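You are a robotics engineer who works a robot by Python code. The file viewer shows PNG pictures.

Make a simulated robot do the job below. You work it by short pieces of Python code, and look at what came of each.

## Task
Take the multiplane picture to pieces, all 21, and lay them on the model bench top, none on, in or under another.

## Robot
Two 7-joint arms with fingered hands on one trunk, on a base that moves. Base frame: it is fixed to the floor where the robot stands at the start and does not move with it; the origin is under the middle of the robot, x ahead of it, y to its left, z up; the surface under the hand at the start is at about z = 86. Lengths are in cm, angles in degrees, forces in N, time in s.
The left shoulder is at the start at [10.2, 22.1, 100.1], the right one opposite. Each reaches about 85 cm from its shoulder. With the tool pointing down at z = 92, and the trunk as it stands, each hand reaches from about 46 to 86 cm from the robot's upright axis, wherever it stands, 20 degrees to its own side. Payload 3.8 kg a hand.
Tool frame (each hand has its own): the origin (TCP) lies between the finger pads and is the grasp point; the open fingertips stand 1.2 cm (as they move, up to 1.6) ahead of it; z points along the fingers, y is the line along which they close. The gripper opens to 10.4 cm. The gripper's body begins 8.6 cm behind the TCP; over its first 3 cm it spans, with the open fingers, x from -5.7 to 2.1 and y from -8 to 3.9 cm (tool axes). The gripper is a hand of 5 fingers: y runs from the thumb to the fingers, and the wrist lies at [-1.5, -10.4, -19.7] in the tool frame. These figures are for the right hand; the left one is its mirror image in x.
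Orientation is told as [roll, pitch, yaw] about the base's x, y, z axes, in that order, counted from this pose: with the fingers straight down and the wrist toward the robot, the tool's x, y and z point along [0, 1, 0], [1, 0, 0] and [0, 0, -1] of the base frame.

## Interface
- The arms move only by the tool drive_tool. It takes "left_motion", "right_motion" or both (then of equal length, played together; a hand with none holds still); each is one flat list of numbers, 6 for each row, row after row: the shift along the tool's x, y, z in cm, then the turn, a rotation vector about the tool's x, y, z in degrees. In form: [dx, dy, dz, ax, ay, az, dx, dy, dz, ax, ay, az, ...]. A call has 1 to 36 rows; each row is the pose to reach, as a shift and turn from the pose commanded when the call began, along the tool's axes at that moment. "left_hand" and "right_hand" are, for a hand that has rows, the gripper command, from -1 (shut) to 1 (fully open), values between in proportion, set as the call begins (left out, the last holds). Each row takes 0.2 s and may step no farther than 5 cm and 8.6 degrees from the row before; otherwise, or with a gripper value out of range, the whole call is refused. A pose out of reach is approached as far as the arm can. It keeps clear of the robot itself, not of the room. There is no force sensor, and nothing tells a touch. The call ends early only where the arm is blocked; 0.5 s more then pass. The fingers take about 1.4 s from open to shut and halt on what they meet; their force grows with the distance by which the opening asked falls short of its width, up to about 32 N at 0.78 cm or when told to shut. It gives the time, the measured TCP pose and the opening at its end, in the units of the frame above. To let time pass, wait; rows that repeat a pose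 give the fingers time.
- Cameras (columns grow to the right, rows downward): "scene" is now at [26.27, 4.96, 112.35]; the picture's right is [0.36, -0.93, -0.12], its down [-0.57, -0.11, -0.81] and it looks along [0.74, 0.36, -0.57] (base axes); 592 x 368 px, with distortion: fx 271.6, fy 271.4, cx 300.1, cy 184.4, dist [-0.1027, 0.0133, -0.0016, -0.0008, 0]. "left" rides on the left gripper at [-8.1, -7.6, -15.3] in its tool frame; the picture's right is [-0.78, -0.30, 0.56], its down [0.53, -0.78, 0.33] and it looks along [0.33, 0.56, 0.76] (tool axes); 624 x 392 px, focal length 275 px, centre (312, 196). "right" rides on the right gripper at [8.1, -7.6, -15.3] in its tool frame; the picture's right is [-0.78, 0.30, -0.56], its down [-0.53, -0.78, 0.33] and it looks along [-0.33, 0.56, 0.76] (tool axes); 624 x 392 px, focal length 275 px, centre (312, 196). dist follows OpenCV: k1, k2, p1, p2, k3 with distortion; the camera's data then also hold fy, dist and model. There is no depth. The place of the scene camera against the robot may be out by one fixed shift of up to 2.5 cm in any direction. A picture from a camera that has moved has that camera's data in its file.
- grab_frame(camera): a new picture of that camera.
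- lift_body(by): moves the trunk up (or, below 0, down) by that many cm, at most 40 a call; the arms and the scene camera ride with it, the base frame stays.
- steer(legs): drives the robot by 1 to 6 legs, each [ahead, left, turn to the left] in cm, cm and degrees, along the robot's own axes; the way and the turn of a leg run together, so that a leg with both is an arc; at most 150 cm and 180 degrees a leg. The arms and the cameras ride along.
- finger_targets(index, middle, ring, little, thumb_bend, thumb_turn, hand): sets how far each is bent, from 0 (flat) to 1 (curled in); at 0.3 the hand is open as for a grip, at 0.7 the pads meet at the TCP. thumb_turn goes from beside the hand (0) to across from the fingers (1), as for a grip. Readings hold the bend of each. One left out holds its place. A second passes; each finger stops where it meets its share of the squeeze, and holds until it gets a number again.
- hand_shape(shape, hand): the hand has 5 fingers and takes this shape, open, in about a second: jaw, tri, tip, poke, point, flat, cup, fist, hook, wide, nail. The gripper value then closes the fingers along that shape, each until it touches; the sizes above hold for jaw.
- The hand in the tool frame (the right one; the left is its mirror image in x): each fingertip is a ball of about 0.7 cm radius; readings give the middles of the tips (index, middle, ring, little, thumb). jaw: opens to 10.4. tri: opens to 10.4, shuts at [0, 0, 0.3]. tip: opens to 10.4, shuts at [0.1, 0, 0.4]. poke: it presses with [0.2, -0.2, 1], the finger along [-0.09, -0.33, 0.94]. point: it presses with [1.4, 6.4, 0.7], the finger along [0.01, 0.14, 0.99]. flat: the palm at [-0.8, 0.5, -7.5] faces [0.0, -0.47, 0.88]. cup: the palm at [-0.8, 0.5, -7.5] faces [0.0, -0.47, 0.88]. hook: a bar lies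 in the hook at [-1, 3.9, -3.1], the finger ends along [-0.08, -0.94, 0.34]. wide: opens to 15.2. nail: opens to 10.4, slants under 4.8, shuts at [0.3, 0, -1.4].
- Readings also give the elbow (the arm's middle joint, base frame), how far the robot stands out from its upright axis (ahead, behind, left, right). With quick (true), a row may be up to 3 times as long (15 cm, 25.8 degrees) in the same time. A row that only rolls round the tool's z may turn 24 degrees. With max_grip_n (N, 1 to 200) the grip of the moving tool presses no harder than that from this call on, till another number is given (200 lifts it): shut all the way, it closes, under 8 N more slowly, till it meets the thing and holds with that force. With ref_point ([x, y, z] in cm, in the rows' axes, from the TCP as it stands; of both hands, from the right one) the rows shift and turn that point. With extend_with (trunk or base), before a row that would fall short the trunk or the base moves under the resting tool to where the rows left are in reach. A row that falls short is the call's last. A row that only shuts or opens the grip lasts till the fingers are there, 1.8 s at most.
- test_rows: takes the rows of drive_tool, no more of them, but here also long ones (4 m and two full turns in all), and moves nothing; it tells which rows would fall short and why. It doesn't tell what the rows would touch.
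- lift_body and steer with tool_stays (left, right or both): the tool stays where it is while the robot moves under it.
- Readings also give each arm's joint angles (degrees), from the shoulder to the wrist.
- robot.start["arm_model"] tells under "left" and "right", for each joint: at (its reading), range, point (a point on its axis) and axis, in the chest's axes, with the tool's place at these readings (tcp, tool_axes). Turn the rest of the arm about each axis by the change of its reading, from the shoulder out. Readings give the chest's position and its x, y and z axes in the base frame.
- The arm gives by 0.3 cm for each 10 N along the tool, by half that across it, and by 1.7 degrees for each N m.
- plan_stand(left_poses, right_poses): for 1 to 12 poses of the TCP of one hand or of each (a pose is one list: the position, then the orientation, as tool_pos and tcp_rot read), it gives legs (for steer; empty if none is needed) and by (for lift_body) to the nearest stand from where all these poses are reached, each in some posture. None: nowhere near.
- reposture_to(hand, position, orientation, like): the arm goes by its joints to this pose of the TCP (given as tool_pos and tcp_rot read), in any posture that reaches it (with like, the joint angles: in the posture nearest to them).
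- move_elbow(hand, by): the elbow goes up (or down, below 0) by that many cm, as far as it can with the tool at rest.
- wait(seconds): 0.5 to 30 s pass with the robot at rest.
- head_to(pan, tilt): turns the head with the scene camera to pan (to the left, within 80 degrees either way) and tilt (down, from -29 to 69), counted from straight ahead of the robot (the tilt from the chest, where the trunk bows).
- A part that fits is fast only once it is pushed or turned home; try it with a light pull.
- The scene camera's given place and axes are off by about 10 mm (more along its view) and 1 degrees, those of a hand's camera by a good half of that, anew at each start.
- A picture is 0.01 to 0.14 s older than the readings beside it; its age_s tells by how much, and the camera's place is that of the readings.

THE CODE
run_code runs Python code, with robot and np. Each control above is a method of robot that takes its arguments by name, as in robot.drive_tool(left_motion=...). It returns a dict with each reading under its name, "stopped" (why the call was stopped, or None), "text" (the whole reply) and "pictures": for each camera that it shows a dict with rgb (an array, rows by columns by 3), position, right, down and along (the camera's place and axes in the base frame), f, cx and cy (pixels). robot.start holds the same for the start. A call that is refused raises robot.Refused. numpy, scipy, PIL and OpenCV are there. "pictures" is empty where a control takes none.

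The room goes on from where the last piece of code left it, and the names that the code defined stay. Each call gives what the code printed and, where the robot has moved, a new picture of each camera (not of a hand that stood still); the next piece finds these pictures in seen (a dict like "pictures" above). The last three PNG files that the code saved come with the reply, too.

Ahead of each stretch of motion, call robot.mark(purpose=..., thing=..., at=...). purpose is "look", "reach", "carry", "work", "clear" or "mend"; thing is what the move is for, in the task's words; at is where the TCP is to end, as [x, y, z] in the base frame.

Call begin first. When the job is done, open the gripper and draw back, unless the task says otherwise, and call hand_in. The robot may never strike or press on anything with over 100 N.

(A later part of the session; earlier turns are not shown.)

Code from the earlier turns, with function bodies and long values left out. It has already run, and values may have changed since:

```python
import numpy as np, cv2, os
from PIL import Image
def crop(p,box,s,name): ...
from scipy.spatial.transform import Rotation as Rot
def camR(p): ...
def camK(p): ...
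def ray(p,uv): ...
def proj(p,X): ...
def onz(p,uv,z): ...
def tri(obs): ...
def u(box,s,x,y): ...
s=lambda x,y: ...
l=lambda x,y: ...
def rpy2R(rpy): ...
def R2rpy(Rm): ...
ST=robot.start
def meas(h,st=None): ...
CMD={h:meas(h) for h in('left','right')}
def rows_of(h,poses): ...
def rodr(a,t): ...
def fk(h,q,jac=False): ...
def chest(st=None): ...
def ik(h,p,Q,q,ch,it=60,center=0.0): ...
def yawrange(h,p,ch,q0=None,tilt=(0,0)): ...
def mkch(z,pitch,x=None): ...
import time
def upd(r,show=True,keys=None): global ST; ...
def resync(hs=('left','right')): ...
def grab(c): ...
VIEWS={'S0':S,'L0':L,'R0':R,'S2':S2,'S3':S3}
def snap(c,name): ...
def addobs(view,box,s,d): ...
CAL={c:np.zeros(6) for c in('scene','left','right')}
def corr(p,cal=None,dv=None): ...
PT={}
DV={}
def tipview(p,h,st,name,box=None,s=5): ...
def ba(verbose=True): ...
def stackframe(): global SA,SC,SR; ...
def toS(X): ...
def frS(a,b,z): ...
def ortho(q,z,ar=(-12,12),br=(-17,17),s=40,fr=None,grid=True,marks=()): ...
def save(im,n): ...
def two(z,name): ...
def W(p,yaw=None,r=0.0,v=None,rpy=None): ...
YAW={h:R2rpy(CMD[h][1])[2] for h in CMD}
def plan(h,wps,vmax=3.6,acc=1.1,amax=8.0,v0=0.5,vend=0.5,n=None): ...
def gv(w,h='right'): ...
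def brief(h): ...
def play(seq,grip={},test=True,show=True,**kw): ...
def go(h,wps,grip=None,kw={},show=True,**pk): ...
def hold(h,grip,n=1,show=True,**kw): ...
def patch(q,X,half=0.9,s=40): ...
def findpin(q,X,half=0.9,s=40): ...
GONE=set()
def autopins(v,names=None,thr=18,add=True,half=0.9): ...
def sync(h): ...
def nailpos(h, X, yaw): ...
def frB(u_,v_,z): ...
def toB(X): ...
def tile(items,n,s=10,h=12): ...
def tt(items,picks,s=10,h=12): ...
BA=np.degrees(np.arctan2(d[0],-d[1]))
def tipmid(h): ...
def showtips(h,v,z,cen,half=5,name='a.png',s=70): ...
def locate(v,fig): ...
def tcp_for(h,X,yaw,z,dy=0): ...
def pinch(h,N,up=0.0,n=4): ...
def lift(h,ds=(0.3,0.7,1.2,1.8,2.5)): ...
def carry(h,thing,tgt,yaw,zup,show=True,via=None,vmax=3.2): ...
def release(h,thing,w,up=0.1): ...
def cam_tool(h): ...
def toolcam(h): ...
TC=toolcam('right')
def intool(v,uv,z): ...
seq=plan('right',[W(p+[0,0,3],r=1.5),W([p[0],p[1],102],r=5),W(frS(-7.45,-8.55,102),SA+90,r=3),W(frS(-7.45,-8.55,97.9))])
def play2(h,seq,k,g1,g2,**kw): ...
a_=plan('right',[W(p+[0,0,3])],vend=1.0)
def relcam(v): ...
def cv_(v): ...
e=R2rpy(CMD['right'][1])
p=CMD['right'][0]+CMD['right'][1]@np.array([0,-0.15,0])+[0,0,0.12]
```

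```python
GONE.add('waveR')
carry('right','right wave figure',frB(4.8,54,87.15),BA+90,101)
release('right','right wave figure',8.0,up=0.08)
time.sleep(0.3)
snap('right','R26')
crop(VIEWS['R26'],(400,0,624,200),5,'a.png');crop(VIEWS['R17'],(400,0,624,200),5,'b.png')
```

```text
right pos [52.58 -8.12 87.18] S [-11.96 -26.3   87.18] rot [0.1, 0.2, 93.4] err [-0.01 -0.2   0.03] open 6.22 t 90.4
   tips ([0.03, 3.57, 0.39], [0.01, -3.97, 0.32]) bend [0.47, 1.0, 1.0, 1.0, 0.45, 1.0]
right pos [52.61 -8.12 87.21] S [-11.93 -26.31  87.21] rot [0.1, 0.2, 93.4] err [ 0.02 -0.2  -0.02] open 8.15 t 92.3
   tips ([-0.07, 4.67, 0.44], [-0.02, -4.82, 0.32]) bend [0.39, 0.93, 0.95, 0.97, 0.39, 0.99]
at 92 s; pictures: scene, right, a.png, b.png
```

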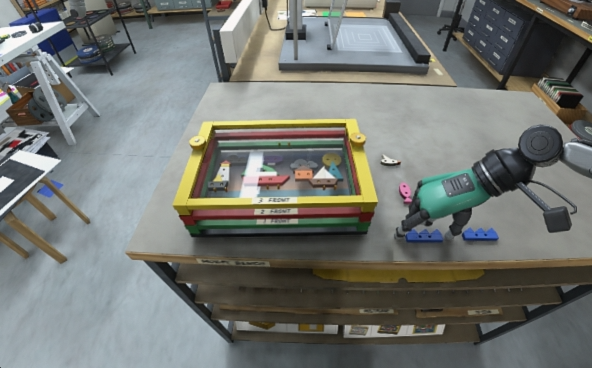

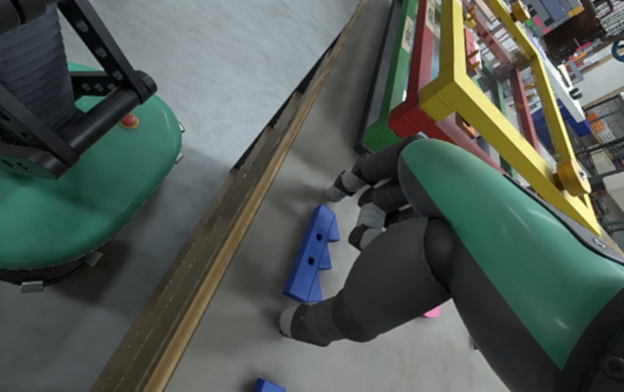

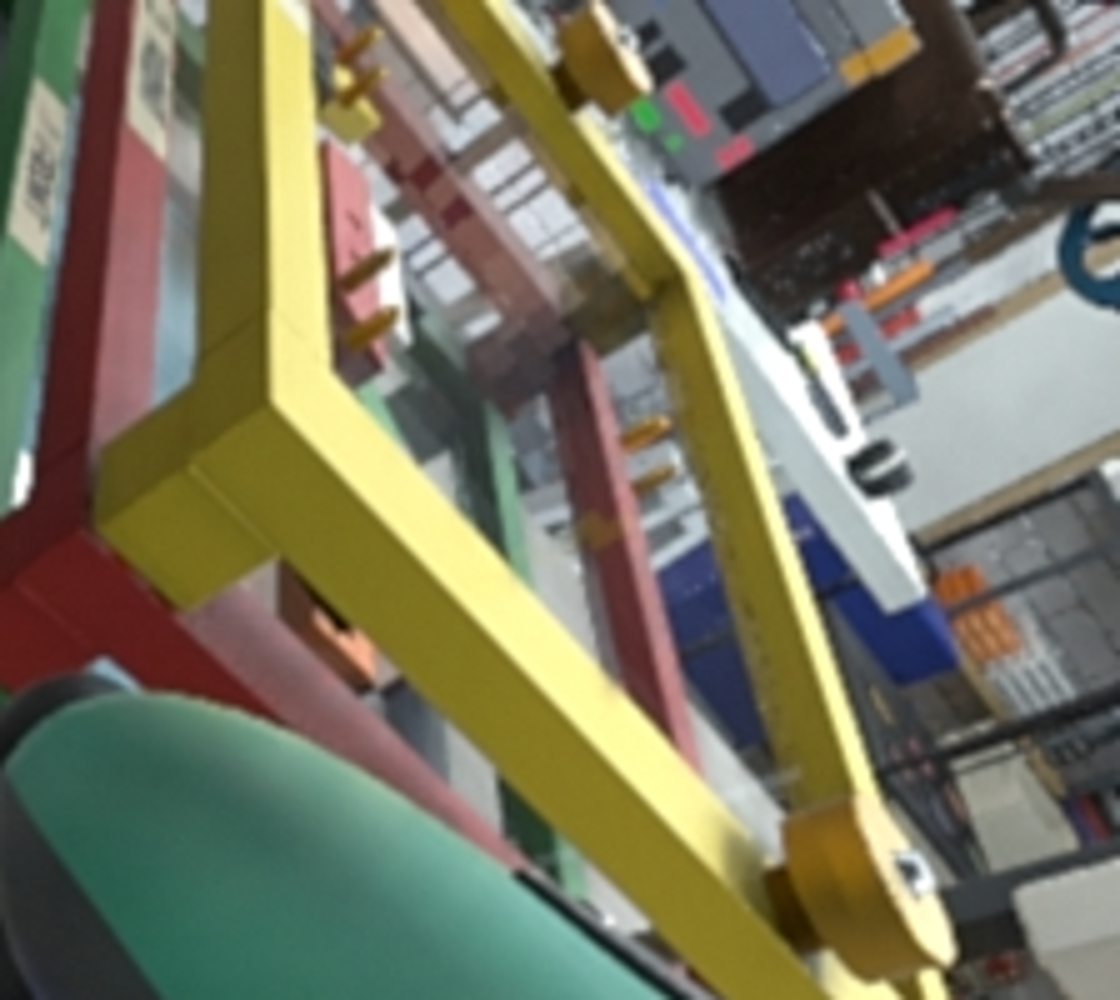

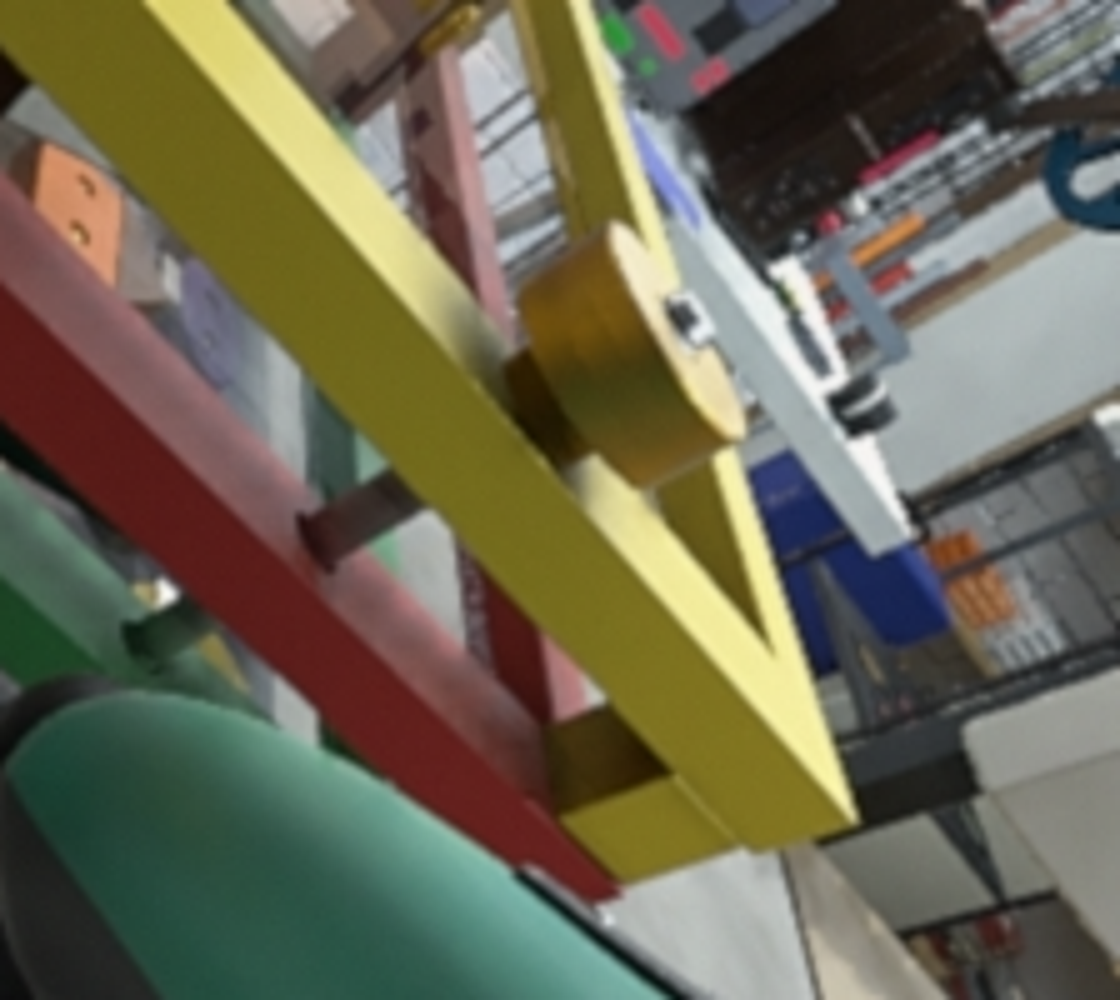

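```python
addobs('R26',(400,0),5,dict(yFR=(274,398),nutR=(913,868),nutL=(628,40),yiFR=(332,372),yiBL=(682,268)))
addobs('R17',(400,0),5,dict(yBR=(861,821),nutR=(696,316),yiBR=(773,655)))
for v in('R15','R18','R24','R6'): autopins(v)
ba();stackframe();print(SC,SA,[(n,toS(PT[n])) for n in('nutR','nutL','sail1','house1','sun1','yFR','yiFR','yiFL','yFL')])
TC=toolcam('right')
q=cv_('R17')
def onplane(q,uv,X0,n):
    o,d=ray(q,uv);return o+d*((X0-o)@n)/(d@n)
n=PT['nutR']-q['position'];n[2]=0
for uv in [(618,222),(518,295),(741,437),(643,487),(503,360),(590,455)]: print('nut',toS(onplane(q,u((400,0),5,*uv),PT['nutR'],n)))
for uv in [(861,821),(753,851),(622,882),(678,777),(563,820)]: print('rail',toS(onplane(q,u((400,0),5,*uv),PT['yBR'],SR[:,1])))
ch=chest()
print(yawrange('right',PT['nutR'],ch,np.array(ST['right_joint angles'])),yawrange('left',PT['nutL'],ch,np.array(ST['left_joint angles'])))
```

```text
R15 7 pins, median offset (stack axes) [-0.1  -0.12] ['steam2', 'buoy1', 'buoy2', 'house1', 'hill2', 'light1', 'air2']
R18 5 pins, median offset (stack axes) [-0.05  0.03] ['steam1', 'buoy1', 'buoy2', 'hill1', 'light2']
R24 7 pins, median offset (stack axes) [-0.01  0.  ] ['sail1', 'sail2', 'steam2', 'buoy1', 'house1', 'house2', 'sun2']
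R6 13 pins, median offset (stack axes) [ 0.28 -0.13] ['steam1', 'steam2', 'house1', 'hill1', 'hill2', 'light1', 'light2', 'cloudR1', 'cloudR2', 'cloudL1', 'cloudL2', 'air1', 'air2']
L0 rms 0.19 max 0.78 [ 0.01  0.09  0.02 -0.08 -0.03  0.03]
R0 rms 0.22 max 0.72 [ 0.06  0.08 -0.07 -0.05  0.   -0.08]
R1 rms 0.16 max 0.50 [-0.02 -0.05 -0.01  0.01  0.04  0.11]
L1 rms 0.14 max 0.44 [ 0.06 -0.01 -0.05  0.02  0.11 -0.06]
S0 rms 0.19 max 0.50 [ 0.23  0.11  0.12 -0.14  0.07 -0.04]
S2 rms 0.16 max 0.33 [-0.17  0.27 -0.15 -0.02 -0.11 -0.01]
S3 rms 0.14 max 0.30 [ 0.   -0.35  0.06  0.25  0.01  0.06]
S4 rms 0.18 max 0.53 [-0.08 -0.06 -0.01 -0.03 -0.01 -0.02]
R2 rms 0.11 max 0.23 [-0.03 -0.   -0.08 -0.01 -0.08 -0.05]
R3 rms 0.10 max 0.25 [ 0.04 -0.04 -0.04  0.03  0.02  0.04]
R9 rms 0.13 max 0.33 [ 0.01  0.11  0.01 -0.07  0.07  0.01]
R26 rms 0.26 max 0.52 [-0.03 -0.01  0.06 -0.05  0.08  0.11]
R17 rms 0.13 max 0.17 [0.03 0.01 0.02 0.01 0.02 0.01]
R15 rms 0.18 max 0.38 [ 0.02  0.02  0.02 -0.02 -0.03 -0.07]
R18 rms 0.13 max 0.26 [ 0.    0.02 -0.   -0.01 -0.03 -0.02]
R24 rms 0.18 max 0.40 [0.02 0.03 0.04 0.06 0.04 0.01]
R6 rms 0.08 max 0.22 [ 0.02  0.05 -0.03 -0.04 -0.05 -0.07]
tips [[-0.8, -0.3], [-0.0, -0.4], [-0.5, 0.5], [-3.5, -1.0], [0.7, -6.7], [-0.2, 0.2], [0.8, -1.4], [-1.5, -0.3], [0.8, 0.3], [-2.5, -1.8], [-0.5, -1.2], [-1.6, -1.4]]
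scene [-1.38  0.49  2.01  0.46 -0.38 -0.07] [0.16 0.16 0.14 0.17 0.17 0.15]
left [ 0.13 -0.34  1.59  0.06  0.65 -0.04] [0.08 0.08 0.1  0.15 0.15 0.13]
right [-0.27  0.16  0.45  0.19 -0.55 -0.27] [0.05 0.05 0.07 0.09 0.08 0.09]
point sd [0.1  0.11 0.13]
[61.47 19.32 96.03] 6.502301556625113 [('nutR', array([  3.01, -14.86,  97.65])), ('nutL', array([ 3.06, 14.88, 97.65])), ('sail1', array([-3.95, -7.25, 93.29])), ('house1', array([ 0.65, -3.85, 90.5 ])), ('sun1', array([  6.84, -10.16,  88.48])), ('yFR', array([-10.96, -16.01,  96.04])), ('yiFR', array([ -9.56, -13.74,  96.02])), ('yiFL', array([-9.51, 13.69, 96.01])), ('yFL', array([-10.97,  15.89,  96.02]))]
nut [  1.85 -14.08  97.5 ]
nut [  1.9  -14.12  96.4 ]
nut [  4.22 -15.67  97.45]
nut [  4.2  -15.66  96.48]
nut [  2.38 -14.43  95.96]
nut [  3.66 -15.3   96.21]
rail [ 10.97 -15.96  96.04]
rail [ 10.84 -15.96  94.85]
rail [ 10.56 -15.96  93.3 ]
rail [  8.83 -15.96  94.79]
rail [  8.81 -15.96  93.33]
([-120, 150], array([ 86.,  35., -85., 102.,  48., -79.,  72.]), array([ 41., -26., 117.])) ([-190, 150], array([ 84.,  64., -82., 111.,  57., -64.,  51.]), array([ 27.,  57., 118.]))
at 92 s; pictures: none, as the robot has not moved
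```

```python
NR=PT['nutR'].copy();NL=PT['nutL'].copy()
robot.mark(purpose='reach',thing='right thumb nut',at=[round(NR[0],1),round(NR[1],1),97.4])
p=CMD['right'][0].copy()
go('right',[W(p+[0,0,3],r=1.5),W([p[0],p[1],102],70,r=5),W([NR[0],NR[1],102],-100)],amax=8.5)
r=upd(robot.hand_shape(shape='tri',hand='right'),False)
go('right',[W([NR[0],NR[1],99.8],-108)],grip=gv(4.6))
time.sleep(0.4)
snap('right','R27');print(tipview(VIEWS['R27'],'right',ST,'a.png',(230,160,400,345),6));print(ST['right_joint angles'])
```

```text
right hand would fall short: row 25, 26, 27 (row 25: joint 6 at its end (1 is at the shoulder); short by 0.3 cm and 108.0 degrees; another posture of the arm reaches the last pose; with extend_with the robot looks for a place from which the rows are in reach)
right fingertips at the last pose, as now bent (base frame): [[65.3, 0.2, 101.6], [65.3, 5.4, 106.7], [63.8, 5.9, 107.5], [62.7, 6.2, 108.3], [66.9, 9.6, 101.7]]
Traceback (most recent call last):
  File "code48", line 5, in <module>
    go('right',[W(p+[0,0,3],r=1.5),W([p[0],p[1],102],70,r=5),W([NR[0],NR[1],102],-100)],amax=8.5)
    ~~^^^^^^^^^^^^^^^^^^^^^^^^^^^^^^^^^^^^^^^^^^^^^^^^^^^^^^^^^^^^^^^^^^^^^^^^^^^^^^^^^^^^^^^^^^^
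  File "code17", line 57, in go
    return play({h:plan(h,wps,**pk)},{} if grip is None else {h:grip},show=show,**kw)
  File "code17", line 46, in play
    if 'would fall short' in t: print(t); raise RuntimeError('short')
                                          ^^^^^^^^^^^^^^^^^^^^^^^^^^^
RuntimeError: short
at 92 s; pictures: scene
```

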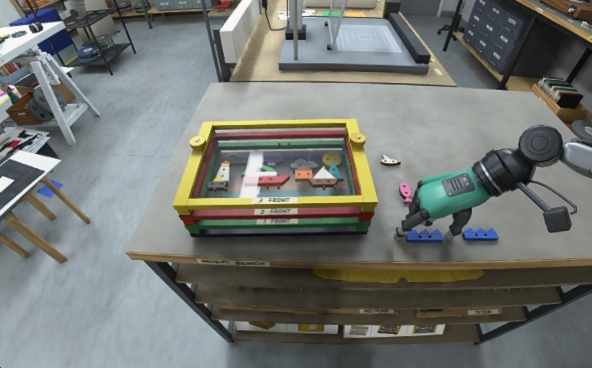

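```python
def rows_of(h,poses):
    p0,Rm=CMD[h]; out=[];prev=np.zeros(3)
    for p,Q in poses:
        v=Rot.from_matrix(Rm.T@Q).as_rotvec(degrees=True);a=np.linalg.norm(v)
        if a>1e-6:
            c=[v/a*(a+360*k) for k in(-1,0,1)];v=min(c,key=lambda w:np.linalg.norm(w-prev))
        prev=v
        out+=list(Rm.T@(np.array(p)-p0))+list(v)
    return [float(round(x,4)) for x in out]
p=CMD['right'][0].copy()
go('right',[W(p+[0,0,3],r=1.5),W([p[0],p[1],102],70,r=5),W([NR[0],NR[1],102],-80)],amax=8.3)
r=upd(robot.hand_shape(shape='tri',hand='right'),False)
go('right',[W([NR[0],NR[1],99.8],-105)],grip=gv(4.6))
time.sleep(0.4)
snap('right','R27');print(tipview(VIEWS['R27'],'right',ST,'a.png',(230,160,400,345),6));print(ST['right_joint angles'])
```

```text
right pos [ 66.12   4.74 102.  ] S [  2.97 -15.02 102.  ] rot [0.2, -0.1, -80.0] err [-0.02 -0.16  0.  ] open 8.15 t 97.8
   tips ([-0.07, 4.67, 0.44], [-0.02, -4.82, 0.32]) bend [0.39, 0.93, 0.95, 0.96, 0.39, 0.99]
right pos [66.17  4.84 99.9 ] S [  3.03 -14.92  99.9 ] rot [0.0, -0.3, -104.7] err [ 0.03 -0.06  0.1 ] open 4.57 t 100.4
   tips [[0.77, 3.01, 0.35], [-0.77, 3.03, 0.39], [-2.47, -0.69, -5.45], [-3.53, -0.83, -6.22], [-0.03, -3.1, 0.26]] bend [0.53, 0.53, 0.95, 0.96, 0.52, 1.0]
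[[321.07 205.28]
 [336.82 216.26]
 [412.49 260.2 ]
 [438.49 270.02]
 [303.   292.19]]
[101.9, -2.6, -107.5, 45.9, 90.3, -115.6, 151.1]
at 100 s; pictures: scene, right, a.png
```

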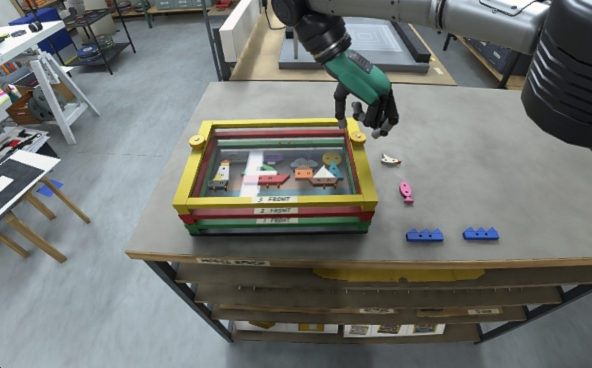

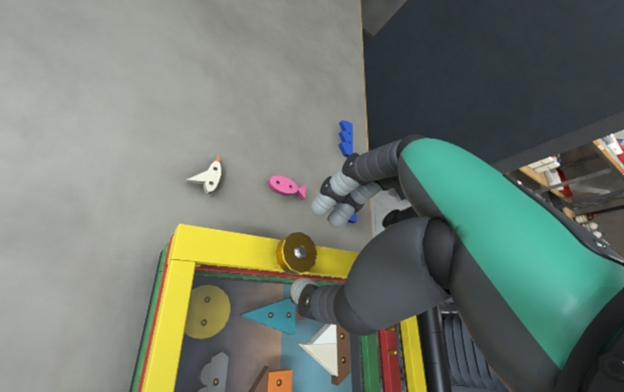

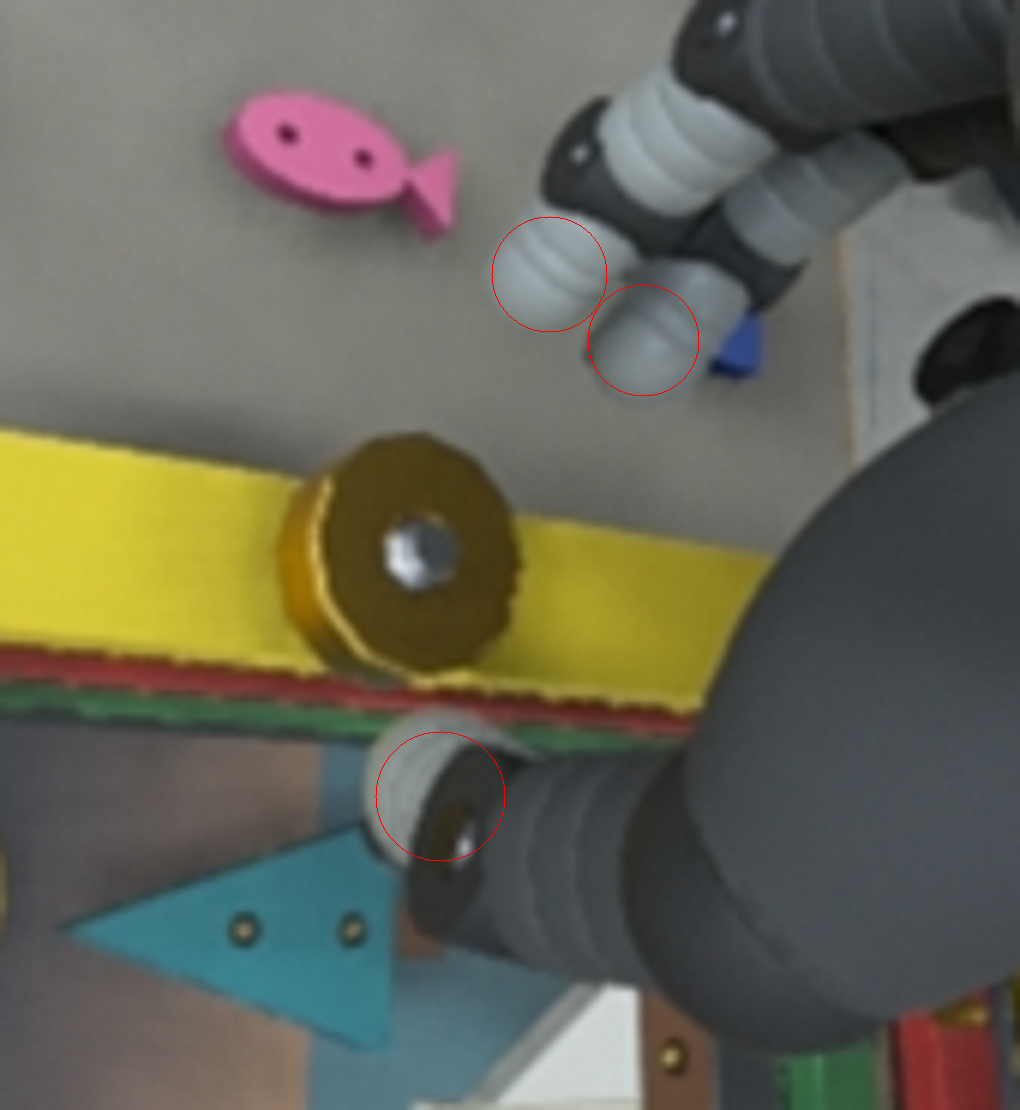

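```python
print('nut in tool',intool('R27',u((230,160),6,421,552),NR[2]))
addobs('R27',(230,160),6,dict(nutR=(421,552)));autopins('R27')
ba(False);stackframe();TC=toolcam('right');NR=PT['nutR'].copy();NL=PT['nutL'].copy();print(NR,NL,CAL,DV['R27'])
print('nut in tool',intool('R27',u((230,160),6,421,552),NR[2]), CMD['right'][1].T@(NR-meas('right')[0]))
ps=[([NR[0],NR[1],97.4],rpy2R([0,0,a])) for a in range(-100,171,10)]
print(robot.test_rows(right_motion=rows_of('right',ps))['text'])
```

```text
nut in tool [0.25 0.05 2.25]
R27 6 pins, median offset (stack axes) [ 0.11 -0.22] ['sail1', 'sail2', 'tree1', 'tree2', 'sun1', 'sun2']
[66.2   4.89 97.6 ] [62.86 34.45 97.61] {'scene': array([-1.39,  0.49,  2.03,  0.46, -0.36, -0.05]), 'left': array([ 0.11, -0.33,  1.62,  0.07,  0.69, -0.05]), 'right': array([-0.26,  0.18,  0.47,  0.17, -0.55, -0.24])} [ 0.08  0.07 -0.   -0.05  0.    0.02]
nut in tool [0.21 0.06 2.3 ] [ 0.01 -0.05  2.3 ]
right hand would fall short: row 27, 28 (row 27: the arm is stretched; short by 0.2 cm and 10.0 degrees; the last pose is in reach with the trunk moved by -10.0 cm; with extend_with the robot looks for a place from which the rows are in reach)
right fingertips at the last pose, as now bent (base frame): [[63.1, 4.5, 97.0], [63.4, 6.1, 97.0], [67.3, 7.2, 102.9], [67.6, 8.2, 103.6], [69.2, 4.3, 97.1]]
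at 100 s; pictures: scene
```

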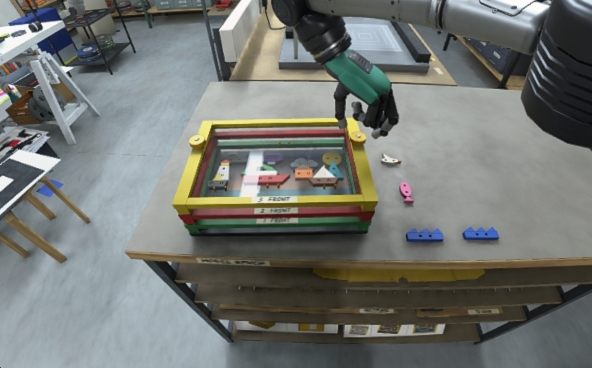

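```python
AXR=np.array([66.25,4.84])
go('right',[W([*AXR,98.3],-100,r=0.5),W([*AXR,97.38],v=0.6)],vend=0.3)
robot.mark(purpose='work',thing='right thumb nut',at=[66.2,4.8,97.5])
pinch('right',15,n=4)
snap('right','N0')
seq=[(np.array([*AXR,97.38+0.05*i/15]),np.array([0,0,-100+8.0*i])) for i in range(1,16)]
play({'right':seq})
time.sleep(0.3);snap('right','N1')
def side(vs,box,s,name): save(np.hstack([np.array(Image.fromarray(VIEWS[v]['rgb']).crop(box).resize(((box[2]-box[0])*s,(box[3]-box[1])*s),Image.BICUBIC)) for v in vs]),name)
side(['N0','N1'],(275,195,365,300),8,'a.png')
```

```text
right pos [66.26  4.81 97.34] S [  3.09 -14.95  97.34] rot [0.1, -0.2, -99.8] err [ 0.01 -0.03 -0.04] open 4.57 t 101.4
   tips [[0.77, 3.01, 0.35], [-0.77, 3.03, 0.39], [-2.47, -0.69, -5.45], [-3.71, -0.84, -6.17], [-0.03, -3.1, 0.26]] bend [0.53, 0.52, 0.95, 0.96, 0.53, 1.0]
right pos [66.29  4.79 97.33] S [  3.11 -14.97  97.33] rot [0.0, -0.3, -100.0] err [ 0.04 -0.05 -0.05] open 2.29 t 103.5
   tips [[0.81, 1.7, 0.25], [-0.88, 1.76, 0.42], [-2.44, -0.69, -6.25], [-3.63, -0.67, -6.77], [-0.04, -1.89, 0.35]] bend [0.63, 0.62, 1.0, 1.0, 0.61, 1.0]
right pos [66.22  4.84 97.5 ] S [  3.05 -14.91  97.5 ] rot [-0.3, 0.1, 20.4] err [-0.03  0.    0.07] open 2.08 t 107.0
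   tips [[0.89, 1.69, 0.41], [-0.88, 1.76, 0.42], [-2.49, -0.41, -6.59], [-3.71, -0.48, -6.91], [-0.04, -1.89, 0.35]] bend [0.63, 0.62, 1.0, 1.0, 0.62, 1.0]
at 107 s; pictures: scene, right, a.png
```

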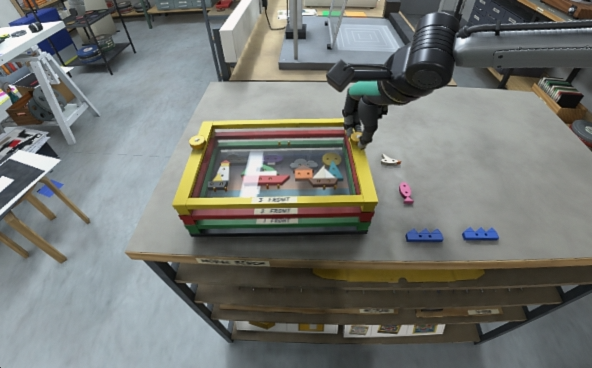

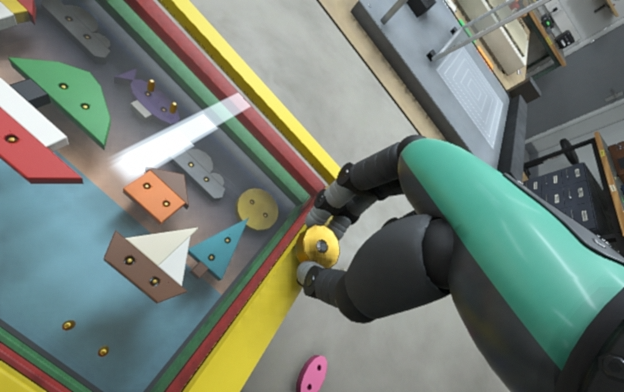

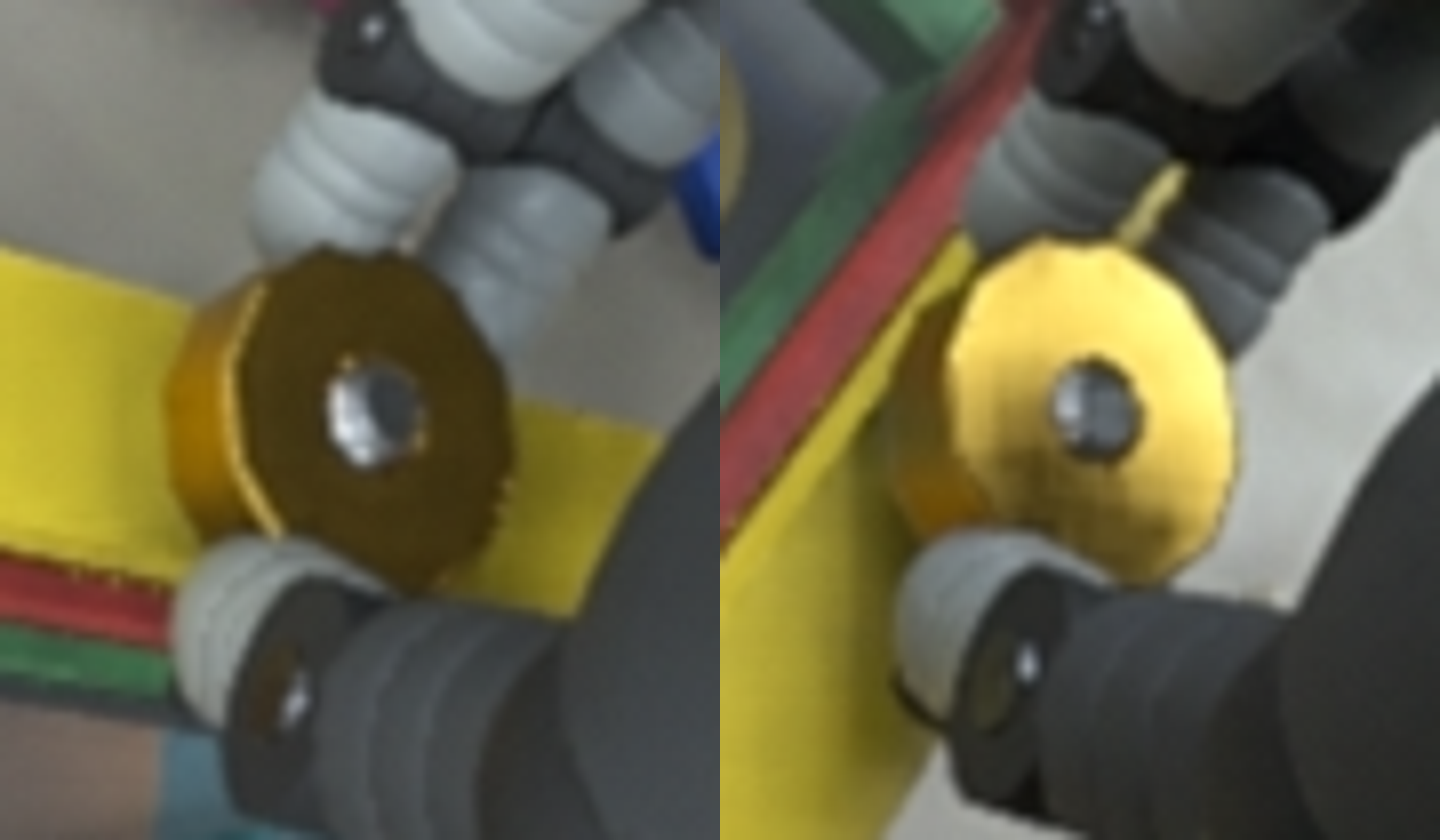

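```python
seq=[(np.array([*AXR,97.5+0.15*i/15]),np.array([0,0,20+8.0*i])) for i in range(1,16)]
play({'right':seq})
time.sleep(0.3);snap('right','N2');side(['N0','N1','N2'],(275,195,365,300),6,'a.png');print(ST['right_joint angles'])
crop(snap('scene','S12'),(320,90,410,170),10,'b.png')
```

```text
right pos [66.21  4.62 97.55] S [  3.01 -15.13  97.55] rot [0.0, 0.0, 140.3] err [-0.04 -0.22 -0.1 ] open 2.06 t 110.6
   tips [[0.83, 1.59, 0.43], [-0.88, 1.76, 0.42], [-2.49, -0.41, -6.59], [-3.71, -0.48, -6.91], [-0.04, -1.89, 0.35]] bend [0.63, 0.62, 1.0, 1.0, 0.62, 1.0]
[92.7, 7.6, -92.7, 30.6, 125.5, -101.7, -111.7]
at 111 s; pictures: scene, right, a.png, b.png
```

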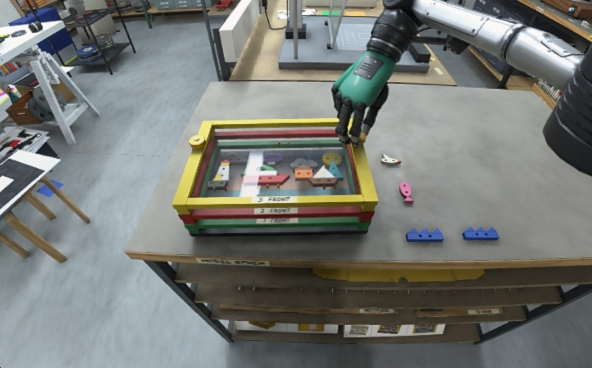

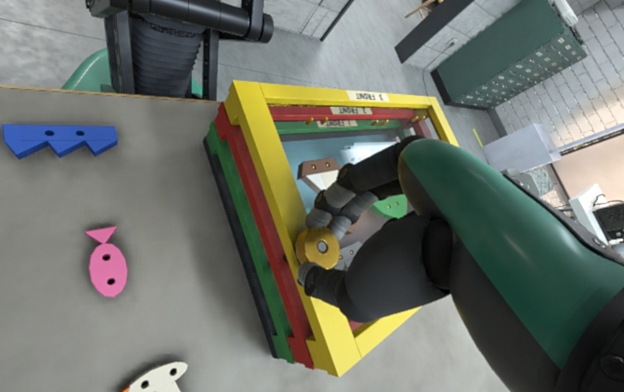

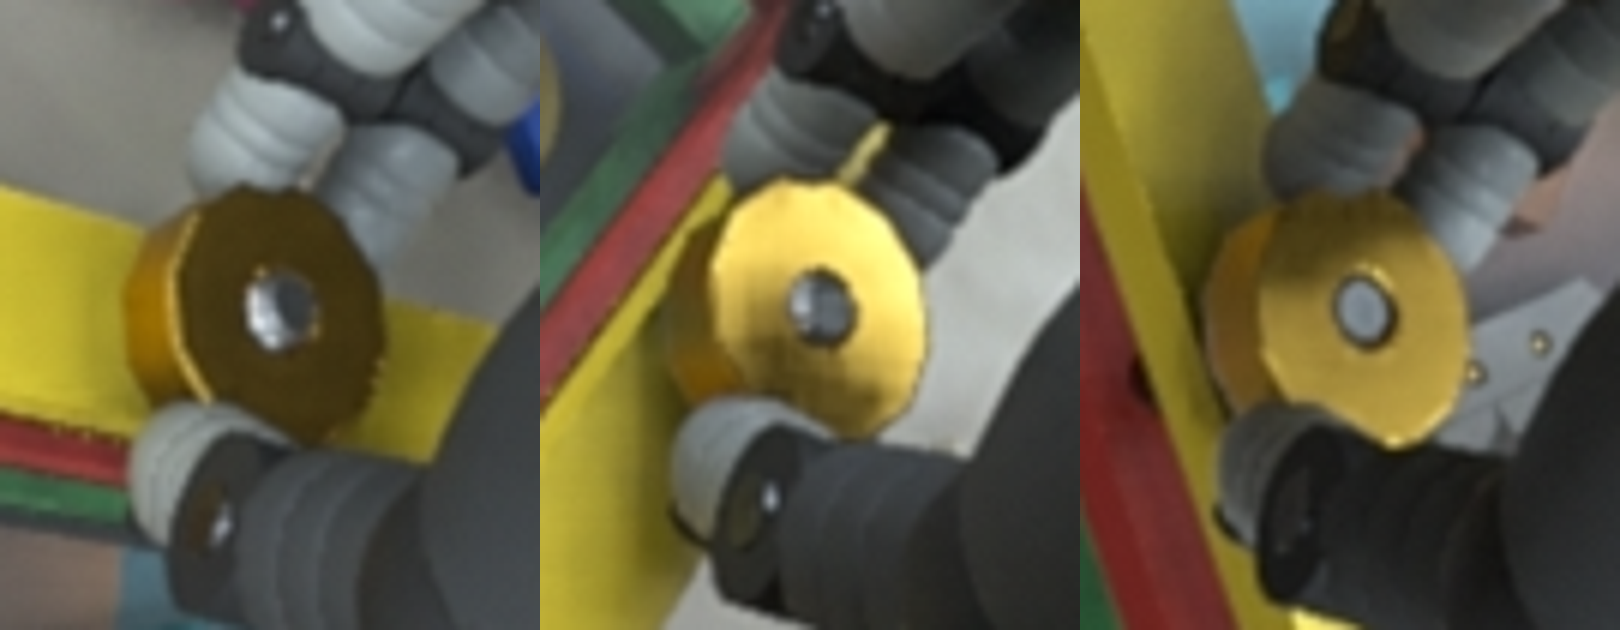

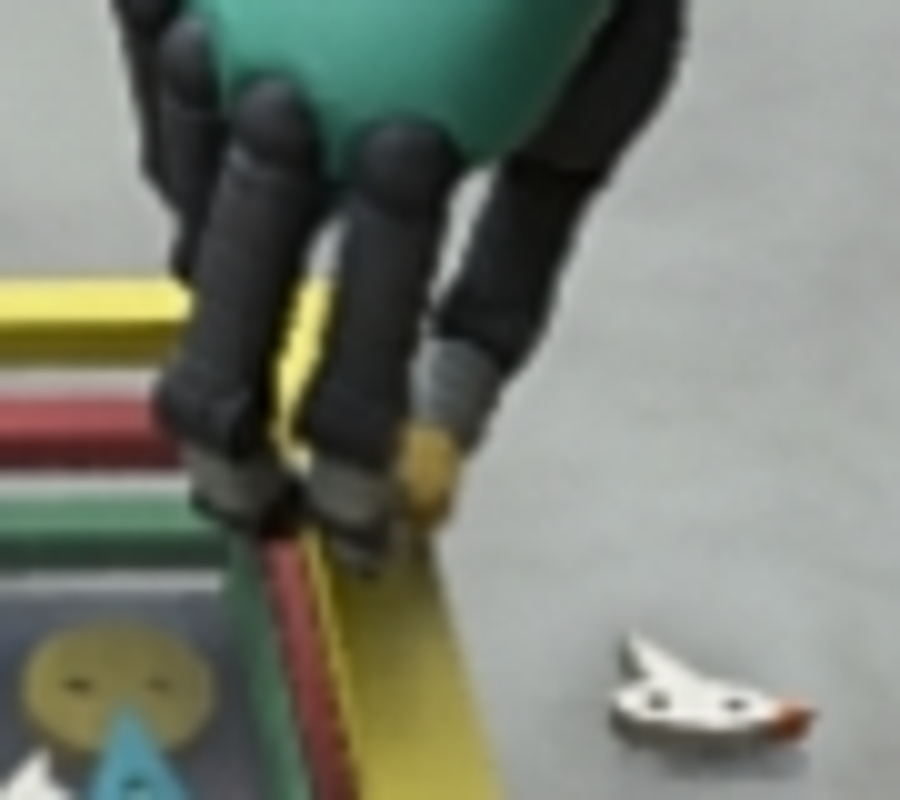

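```python
def rollto(h,yaw,step=16):
    y0=YAW[h];d=yaw-y0;n=int(np.ceil(abs(d)/step))+1
    w=np.ones(n);w[0]=w[-1]=0.5;cs=np.cumsum(w)/w.sum()
    p=CMD[h][0].copy();return [(p,np.array([0,0,y0+d*c])) for c in cs]
def stroke(h,ax,z0,y0,y1,pitch=0.4,N=15,extra=0.0,wopen=4.8):
    hold(h,gv(wopen,h),n=1,show=False)
    assert ST[h+'_opening']>wopen-0.7,ST[h+'_opening']
    play({h:rollto(h,y0)},show=False)
    pinch(h,N,n=1)
    assert ST[h+'_opening']>1.6
    n=int(np.ceil((y1-y0)/8.4));rise=pitch*(y1-y0)/360+extra;z0=CMD[h][0][2] if z0 is None else z0
    play({h:[(np.array([*ax,z0+rise*i/n]),np.array([0,0,y0+(y1-y0)*i/n])) for i in range(1,n+1)]})
for k in (3,4):
    stroke('right',AXR,None,-100,140)
    time.sleep(0.3);snap('right','N%d'%k)
side(['N2','N3','N4'],(275,195,365,300),6,'a.png')
```

```text
right pos [66.12  4.82 97.51] S [  2.95 -14.92  97.51] rot [-0.1, 0.0, -99.7] err [-0.13 -0.02 -0.14] open 2.11 t 117.8
   tips [[0.95, 1.72, 0.37], [-0.9, 1.55, 0.4], [-2.51, -0.74, -6.05], [-3.66, -0.72, -6.57], [-0.01, -2.03, 0.29]] bend [0.62, 0.64, 0.98, 0.99, 0.61, 1.0]
right pos [66.1   4.76 97.93] S [  2.92 -14.98  97.93] rot [-0.1, 0.1, 140.4] err [-0.15 -0.08  0.01] open 1.86 t 124.1
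   tips [[0.95, 1.72, 0.37], [-0.93, 1.45, 0.45], [-2.49, -0.41, -6.58], [-3.67, -0.6, -6.97], [-0.01, -2.03, 0.29]] bend [0.63, 0.64, 1.0, 1.0, 0.62, 1.0]
right pos [66.23  4.71 97.92] S [  3.04 -15.04  97.92] rot [0.1, 0.2, -99.6] err [-0.02 -0.13  0.  ] open 2.01 t 131.1
   tips [[0.9, 1.61, 0.42], [-0.8, 1.71, 0.43], [-2.56, -0.65, -5.69], [-3.61, -0.88, -6.34], [0.1, -2.04, 0.29]] bend [0.63, 0.62, 0.96, 0.97, 0.61, 1.0]
right pos [66.25  4.92 98.35] S [  3.09 -14.84  98.35] rot [-0.2, 0.0, 140.1] err [0.   0.08 0.17] open 1.63 t 137.4
   tips [[0.9, 1.13, 0.32], [-0.84, 1.51, 0.4], [-2.48, -0.51, -6.57], [-3.65, -0.65, -7.08], [0.06, -1.31, 0.15]] bend [0.68, 0.64, 1.0, 1.0, 0.63, 1.0]
at 137 s; pictures: scene, right, a.png
```

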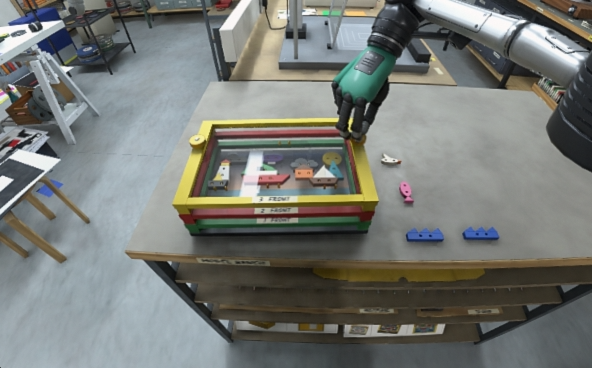

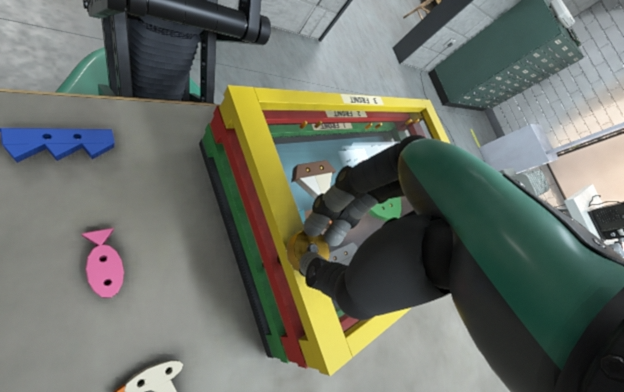

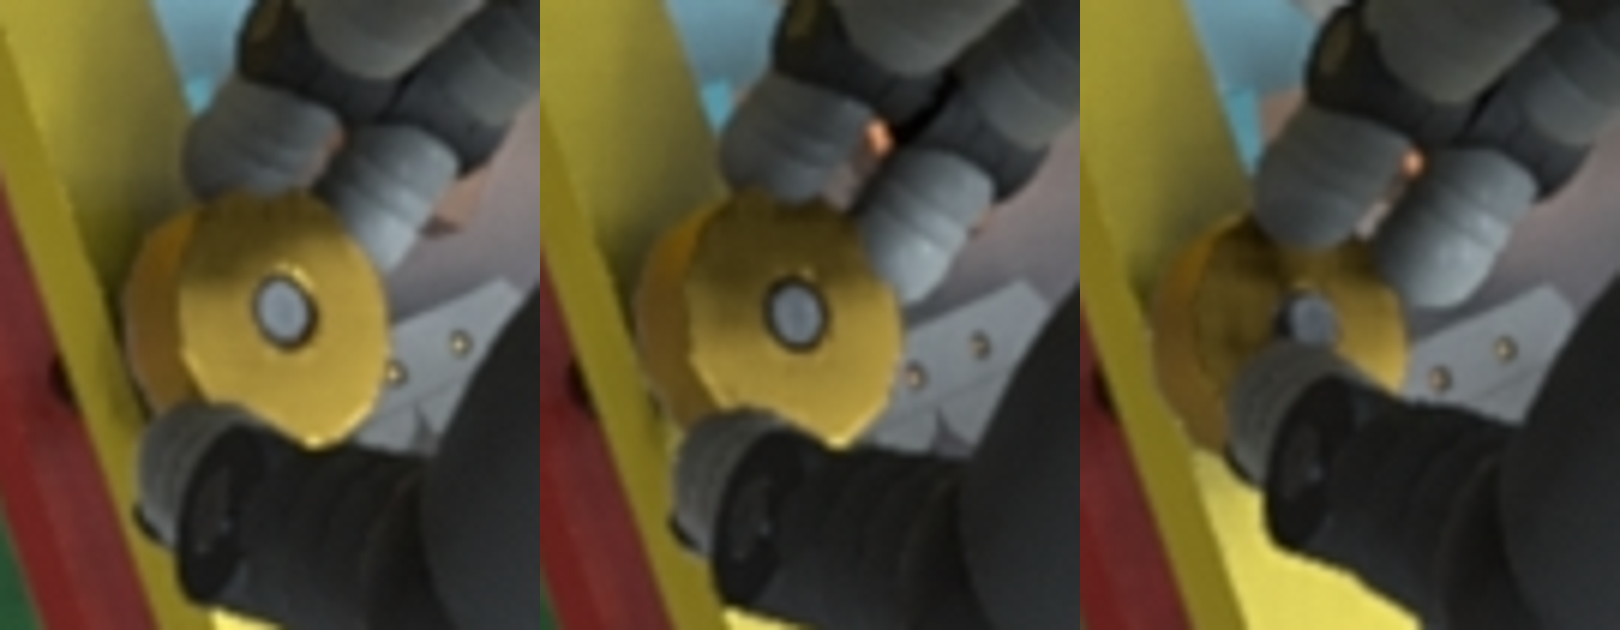

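```python
def nutpatch(v,z,c,half=2.2,s=80):
    q=cv_(v);a,b=toS([*c,0])[:2]
    im=ortho(q,z,(a-half,a+half),(b-half,b+half),s,grid=False,marks=[(a,b,1.5),(a,b,0.3)])
    cv2.putText(im,v,(5,20),0,0.6,(255,255,255),2);return im
save(np.hstack([nutpatch(v,97.45,NR[:2]) for v in('R27','N0','N1','N2')]),'a.png')
side(['N0','N1','N2','N3','N4'],(305,230,340,262),8,'b.png')
save(np.hstack([nutpatch(v,97.45,NR[:2]) for v in('N2','N3','N4')]),'c.png')
```

```text
at 137 s; pictures: a.png, b.png, c.png
```

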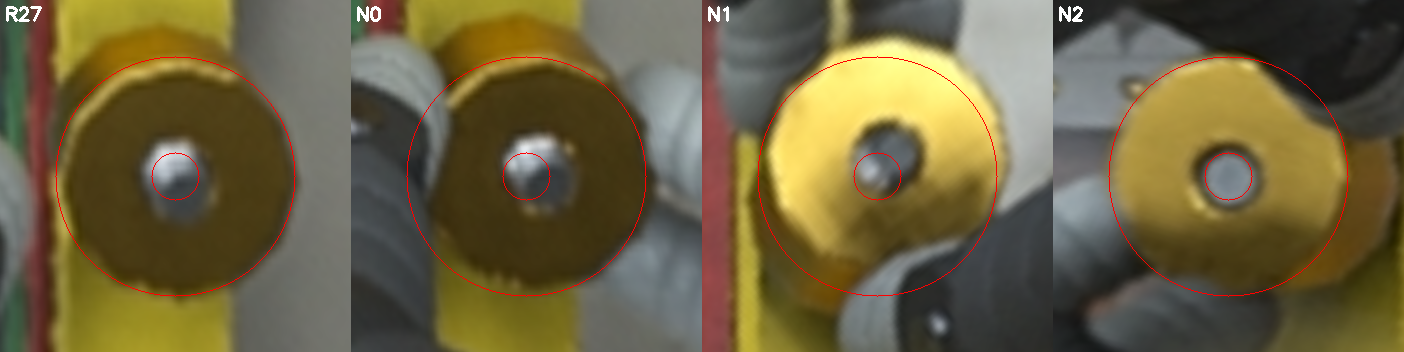

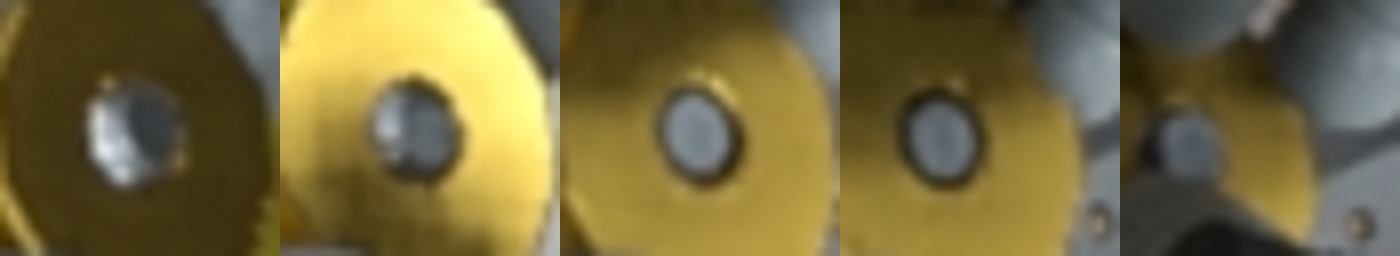

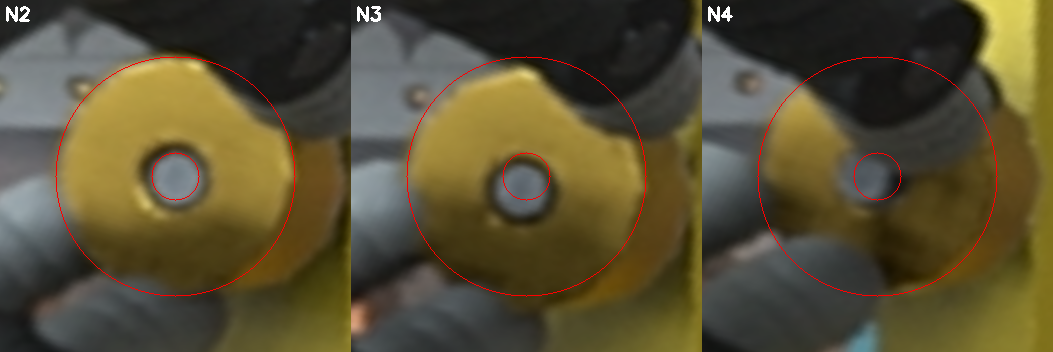

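```python
robot.mark(purpose='mend',thing='right thumb nut',at=[66.2,4.8,97.3])
hold('right',gv(4.8),n=1)
play({'right':rollto('right',60)},show=False)
go('right',[W([*AXR,97.3],30)],vend=0.3)
time.sleep(0.3);snap('right','N5')
robot.mark(purpose='work',thing='right thumb nut',at=[66.2,4.8,97.9])
pinch('right',5,n=1)
snap('right','N6')
lift('right',(0.2,0.4,0.6))
time.sleep(0.3);snap('right','N7')
side(['N5','N6','N7'],(275,195,365,300),6,'a.png')
```

```text
right pos [66.32  4.84 98.25] S [  3.15 -14.92  98.25] rot [0.0, 0.2, 140.1] err [0.07 0.   0.07] open 4.81 t 138.5
   tips [[0.82, 3.07, 0.4], [-0.77, 3.06, 0.42], [-2.46, -0.68, -5.53], [-3.7, -0.79, -6.29], [-0.01, -3.23, 0.31]] bend [0.51, 0.52, 0.95, 0.97, 0.52, 1.0]
right pos [66.27  4.82 97.11] S [  3.1  -14.94  97.11] rot [0.1, -0.1, 30.1] err [ 0.02 -0.02 -0.19] open 4.81 t 142.0
   tips [[0.82, 3.07, 0.4], [-0.77, 3.06, 0.42], [-2.46, -0.68, -5.53], [-3.63, -0.9, -6.21], [-0.01, -3.23, 0.31]] bend [0.52, 0.52, 0.95, 0.96, 0.52, 1.0]
right pos [66.28  4.85 97.1 ] S [  3.11 -14.91  97.1 ] rot [0.1, 0.0, 30.3] err [ 0.03  0.01 -0.2 ] open 2.4 t 143.5
   tips [[0.86, 1.78, 0.5], [-0.82, 1.98, 0.43], [-2.5, -0.76, -5.58], [-3.53, -0.82, -6.34], [0.0, -1.94, 0.33]] bend [0.61, 0.61, 0.96, 0.97, 0.6, 1.0]
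right pos [66.24  4.85 97.89] S [  3.07 -14.9   97.89] rot [0.2, 0.0, 30.3] err [-0.01  0.01 -0.01] open 2.25 t 144.6
   tips [[0.9, 1.72, 0.43], [-0.89, 1.96, 0.32], [-2.56, -0.59, -6.38], [-3.7, -0.71, -6.73], [0.0, -1.94, 0.33]] bend [0.62, 0.61, 1.0, 1.0, 0.61, 1.0]
at 145 s; pictures: scene, right, a.png
```

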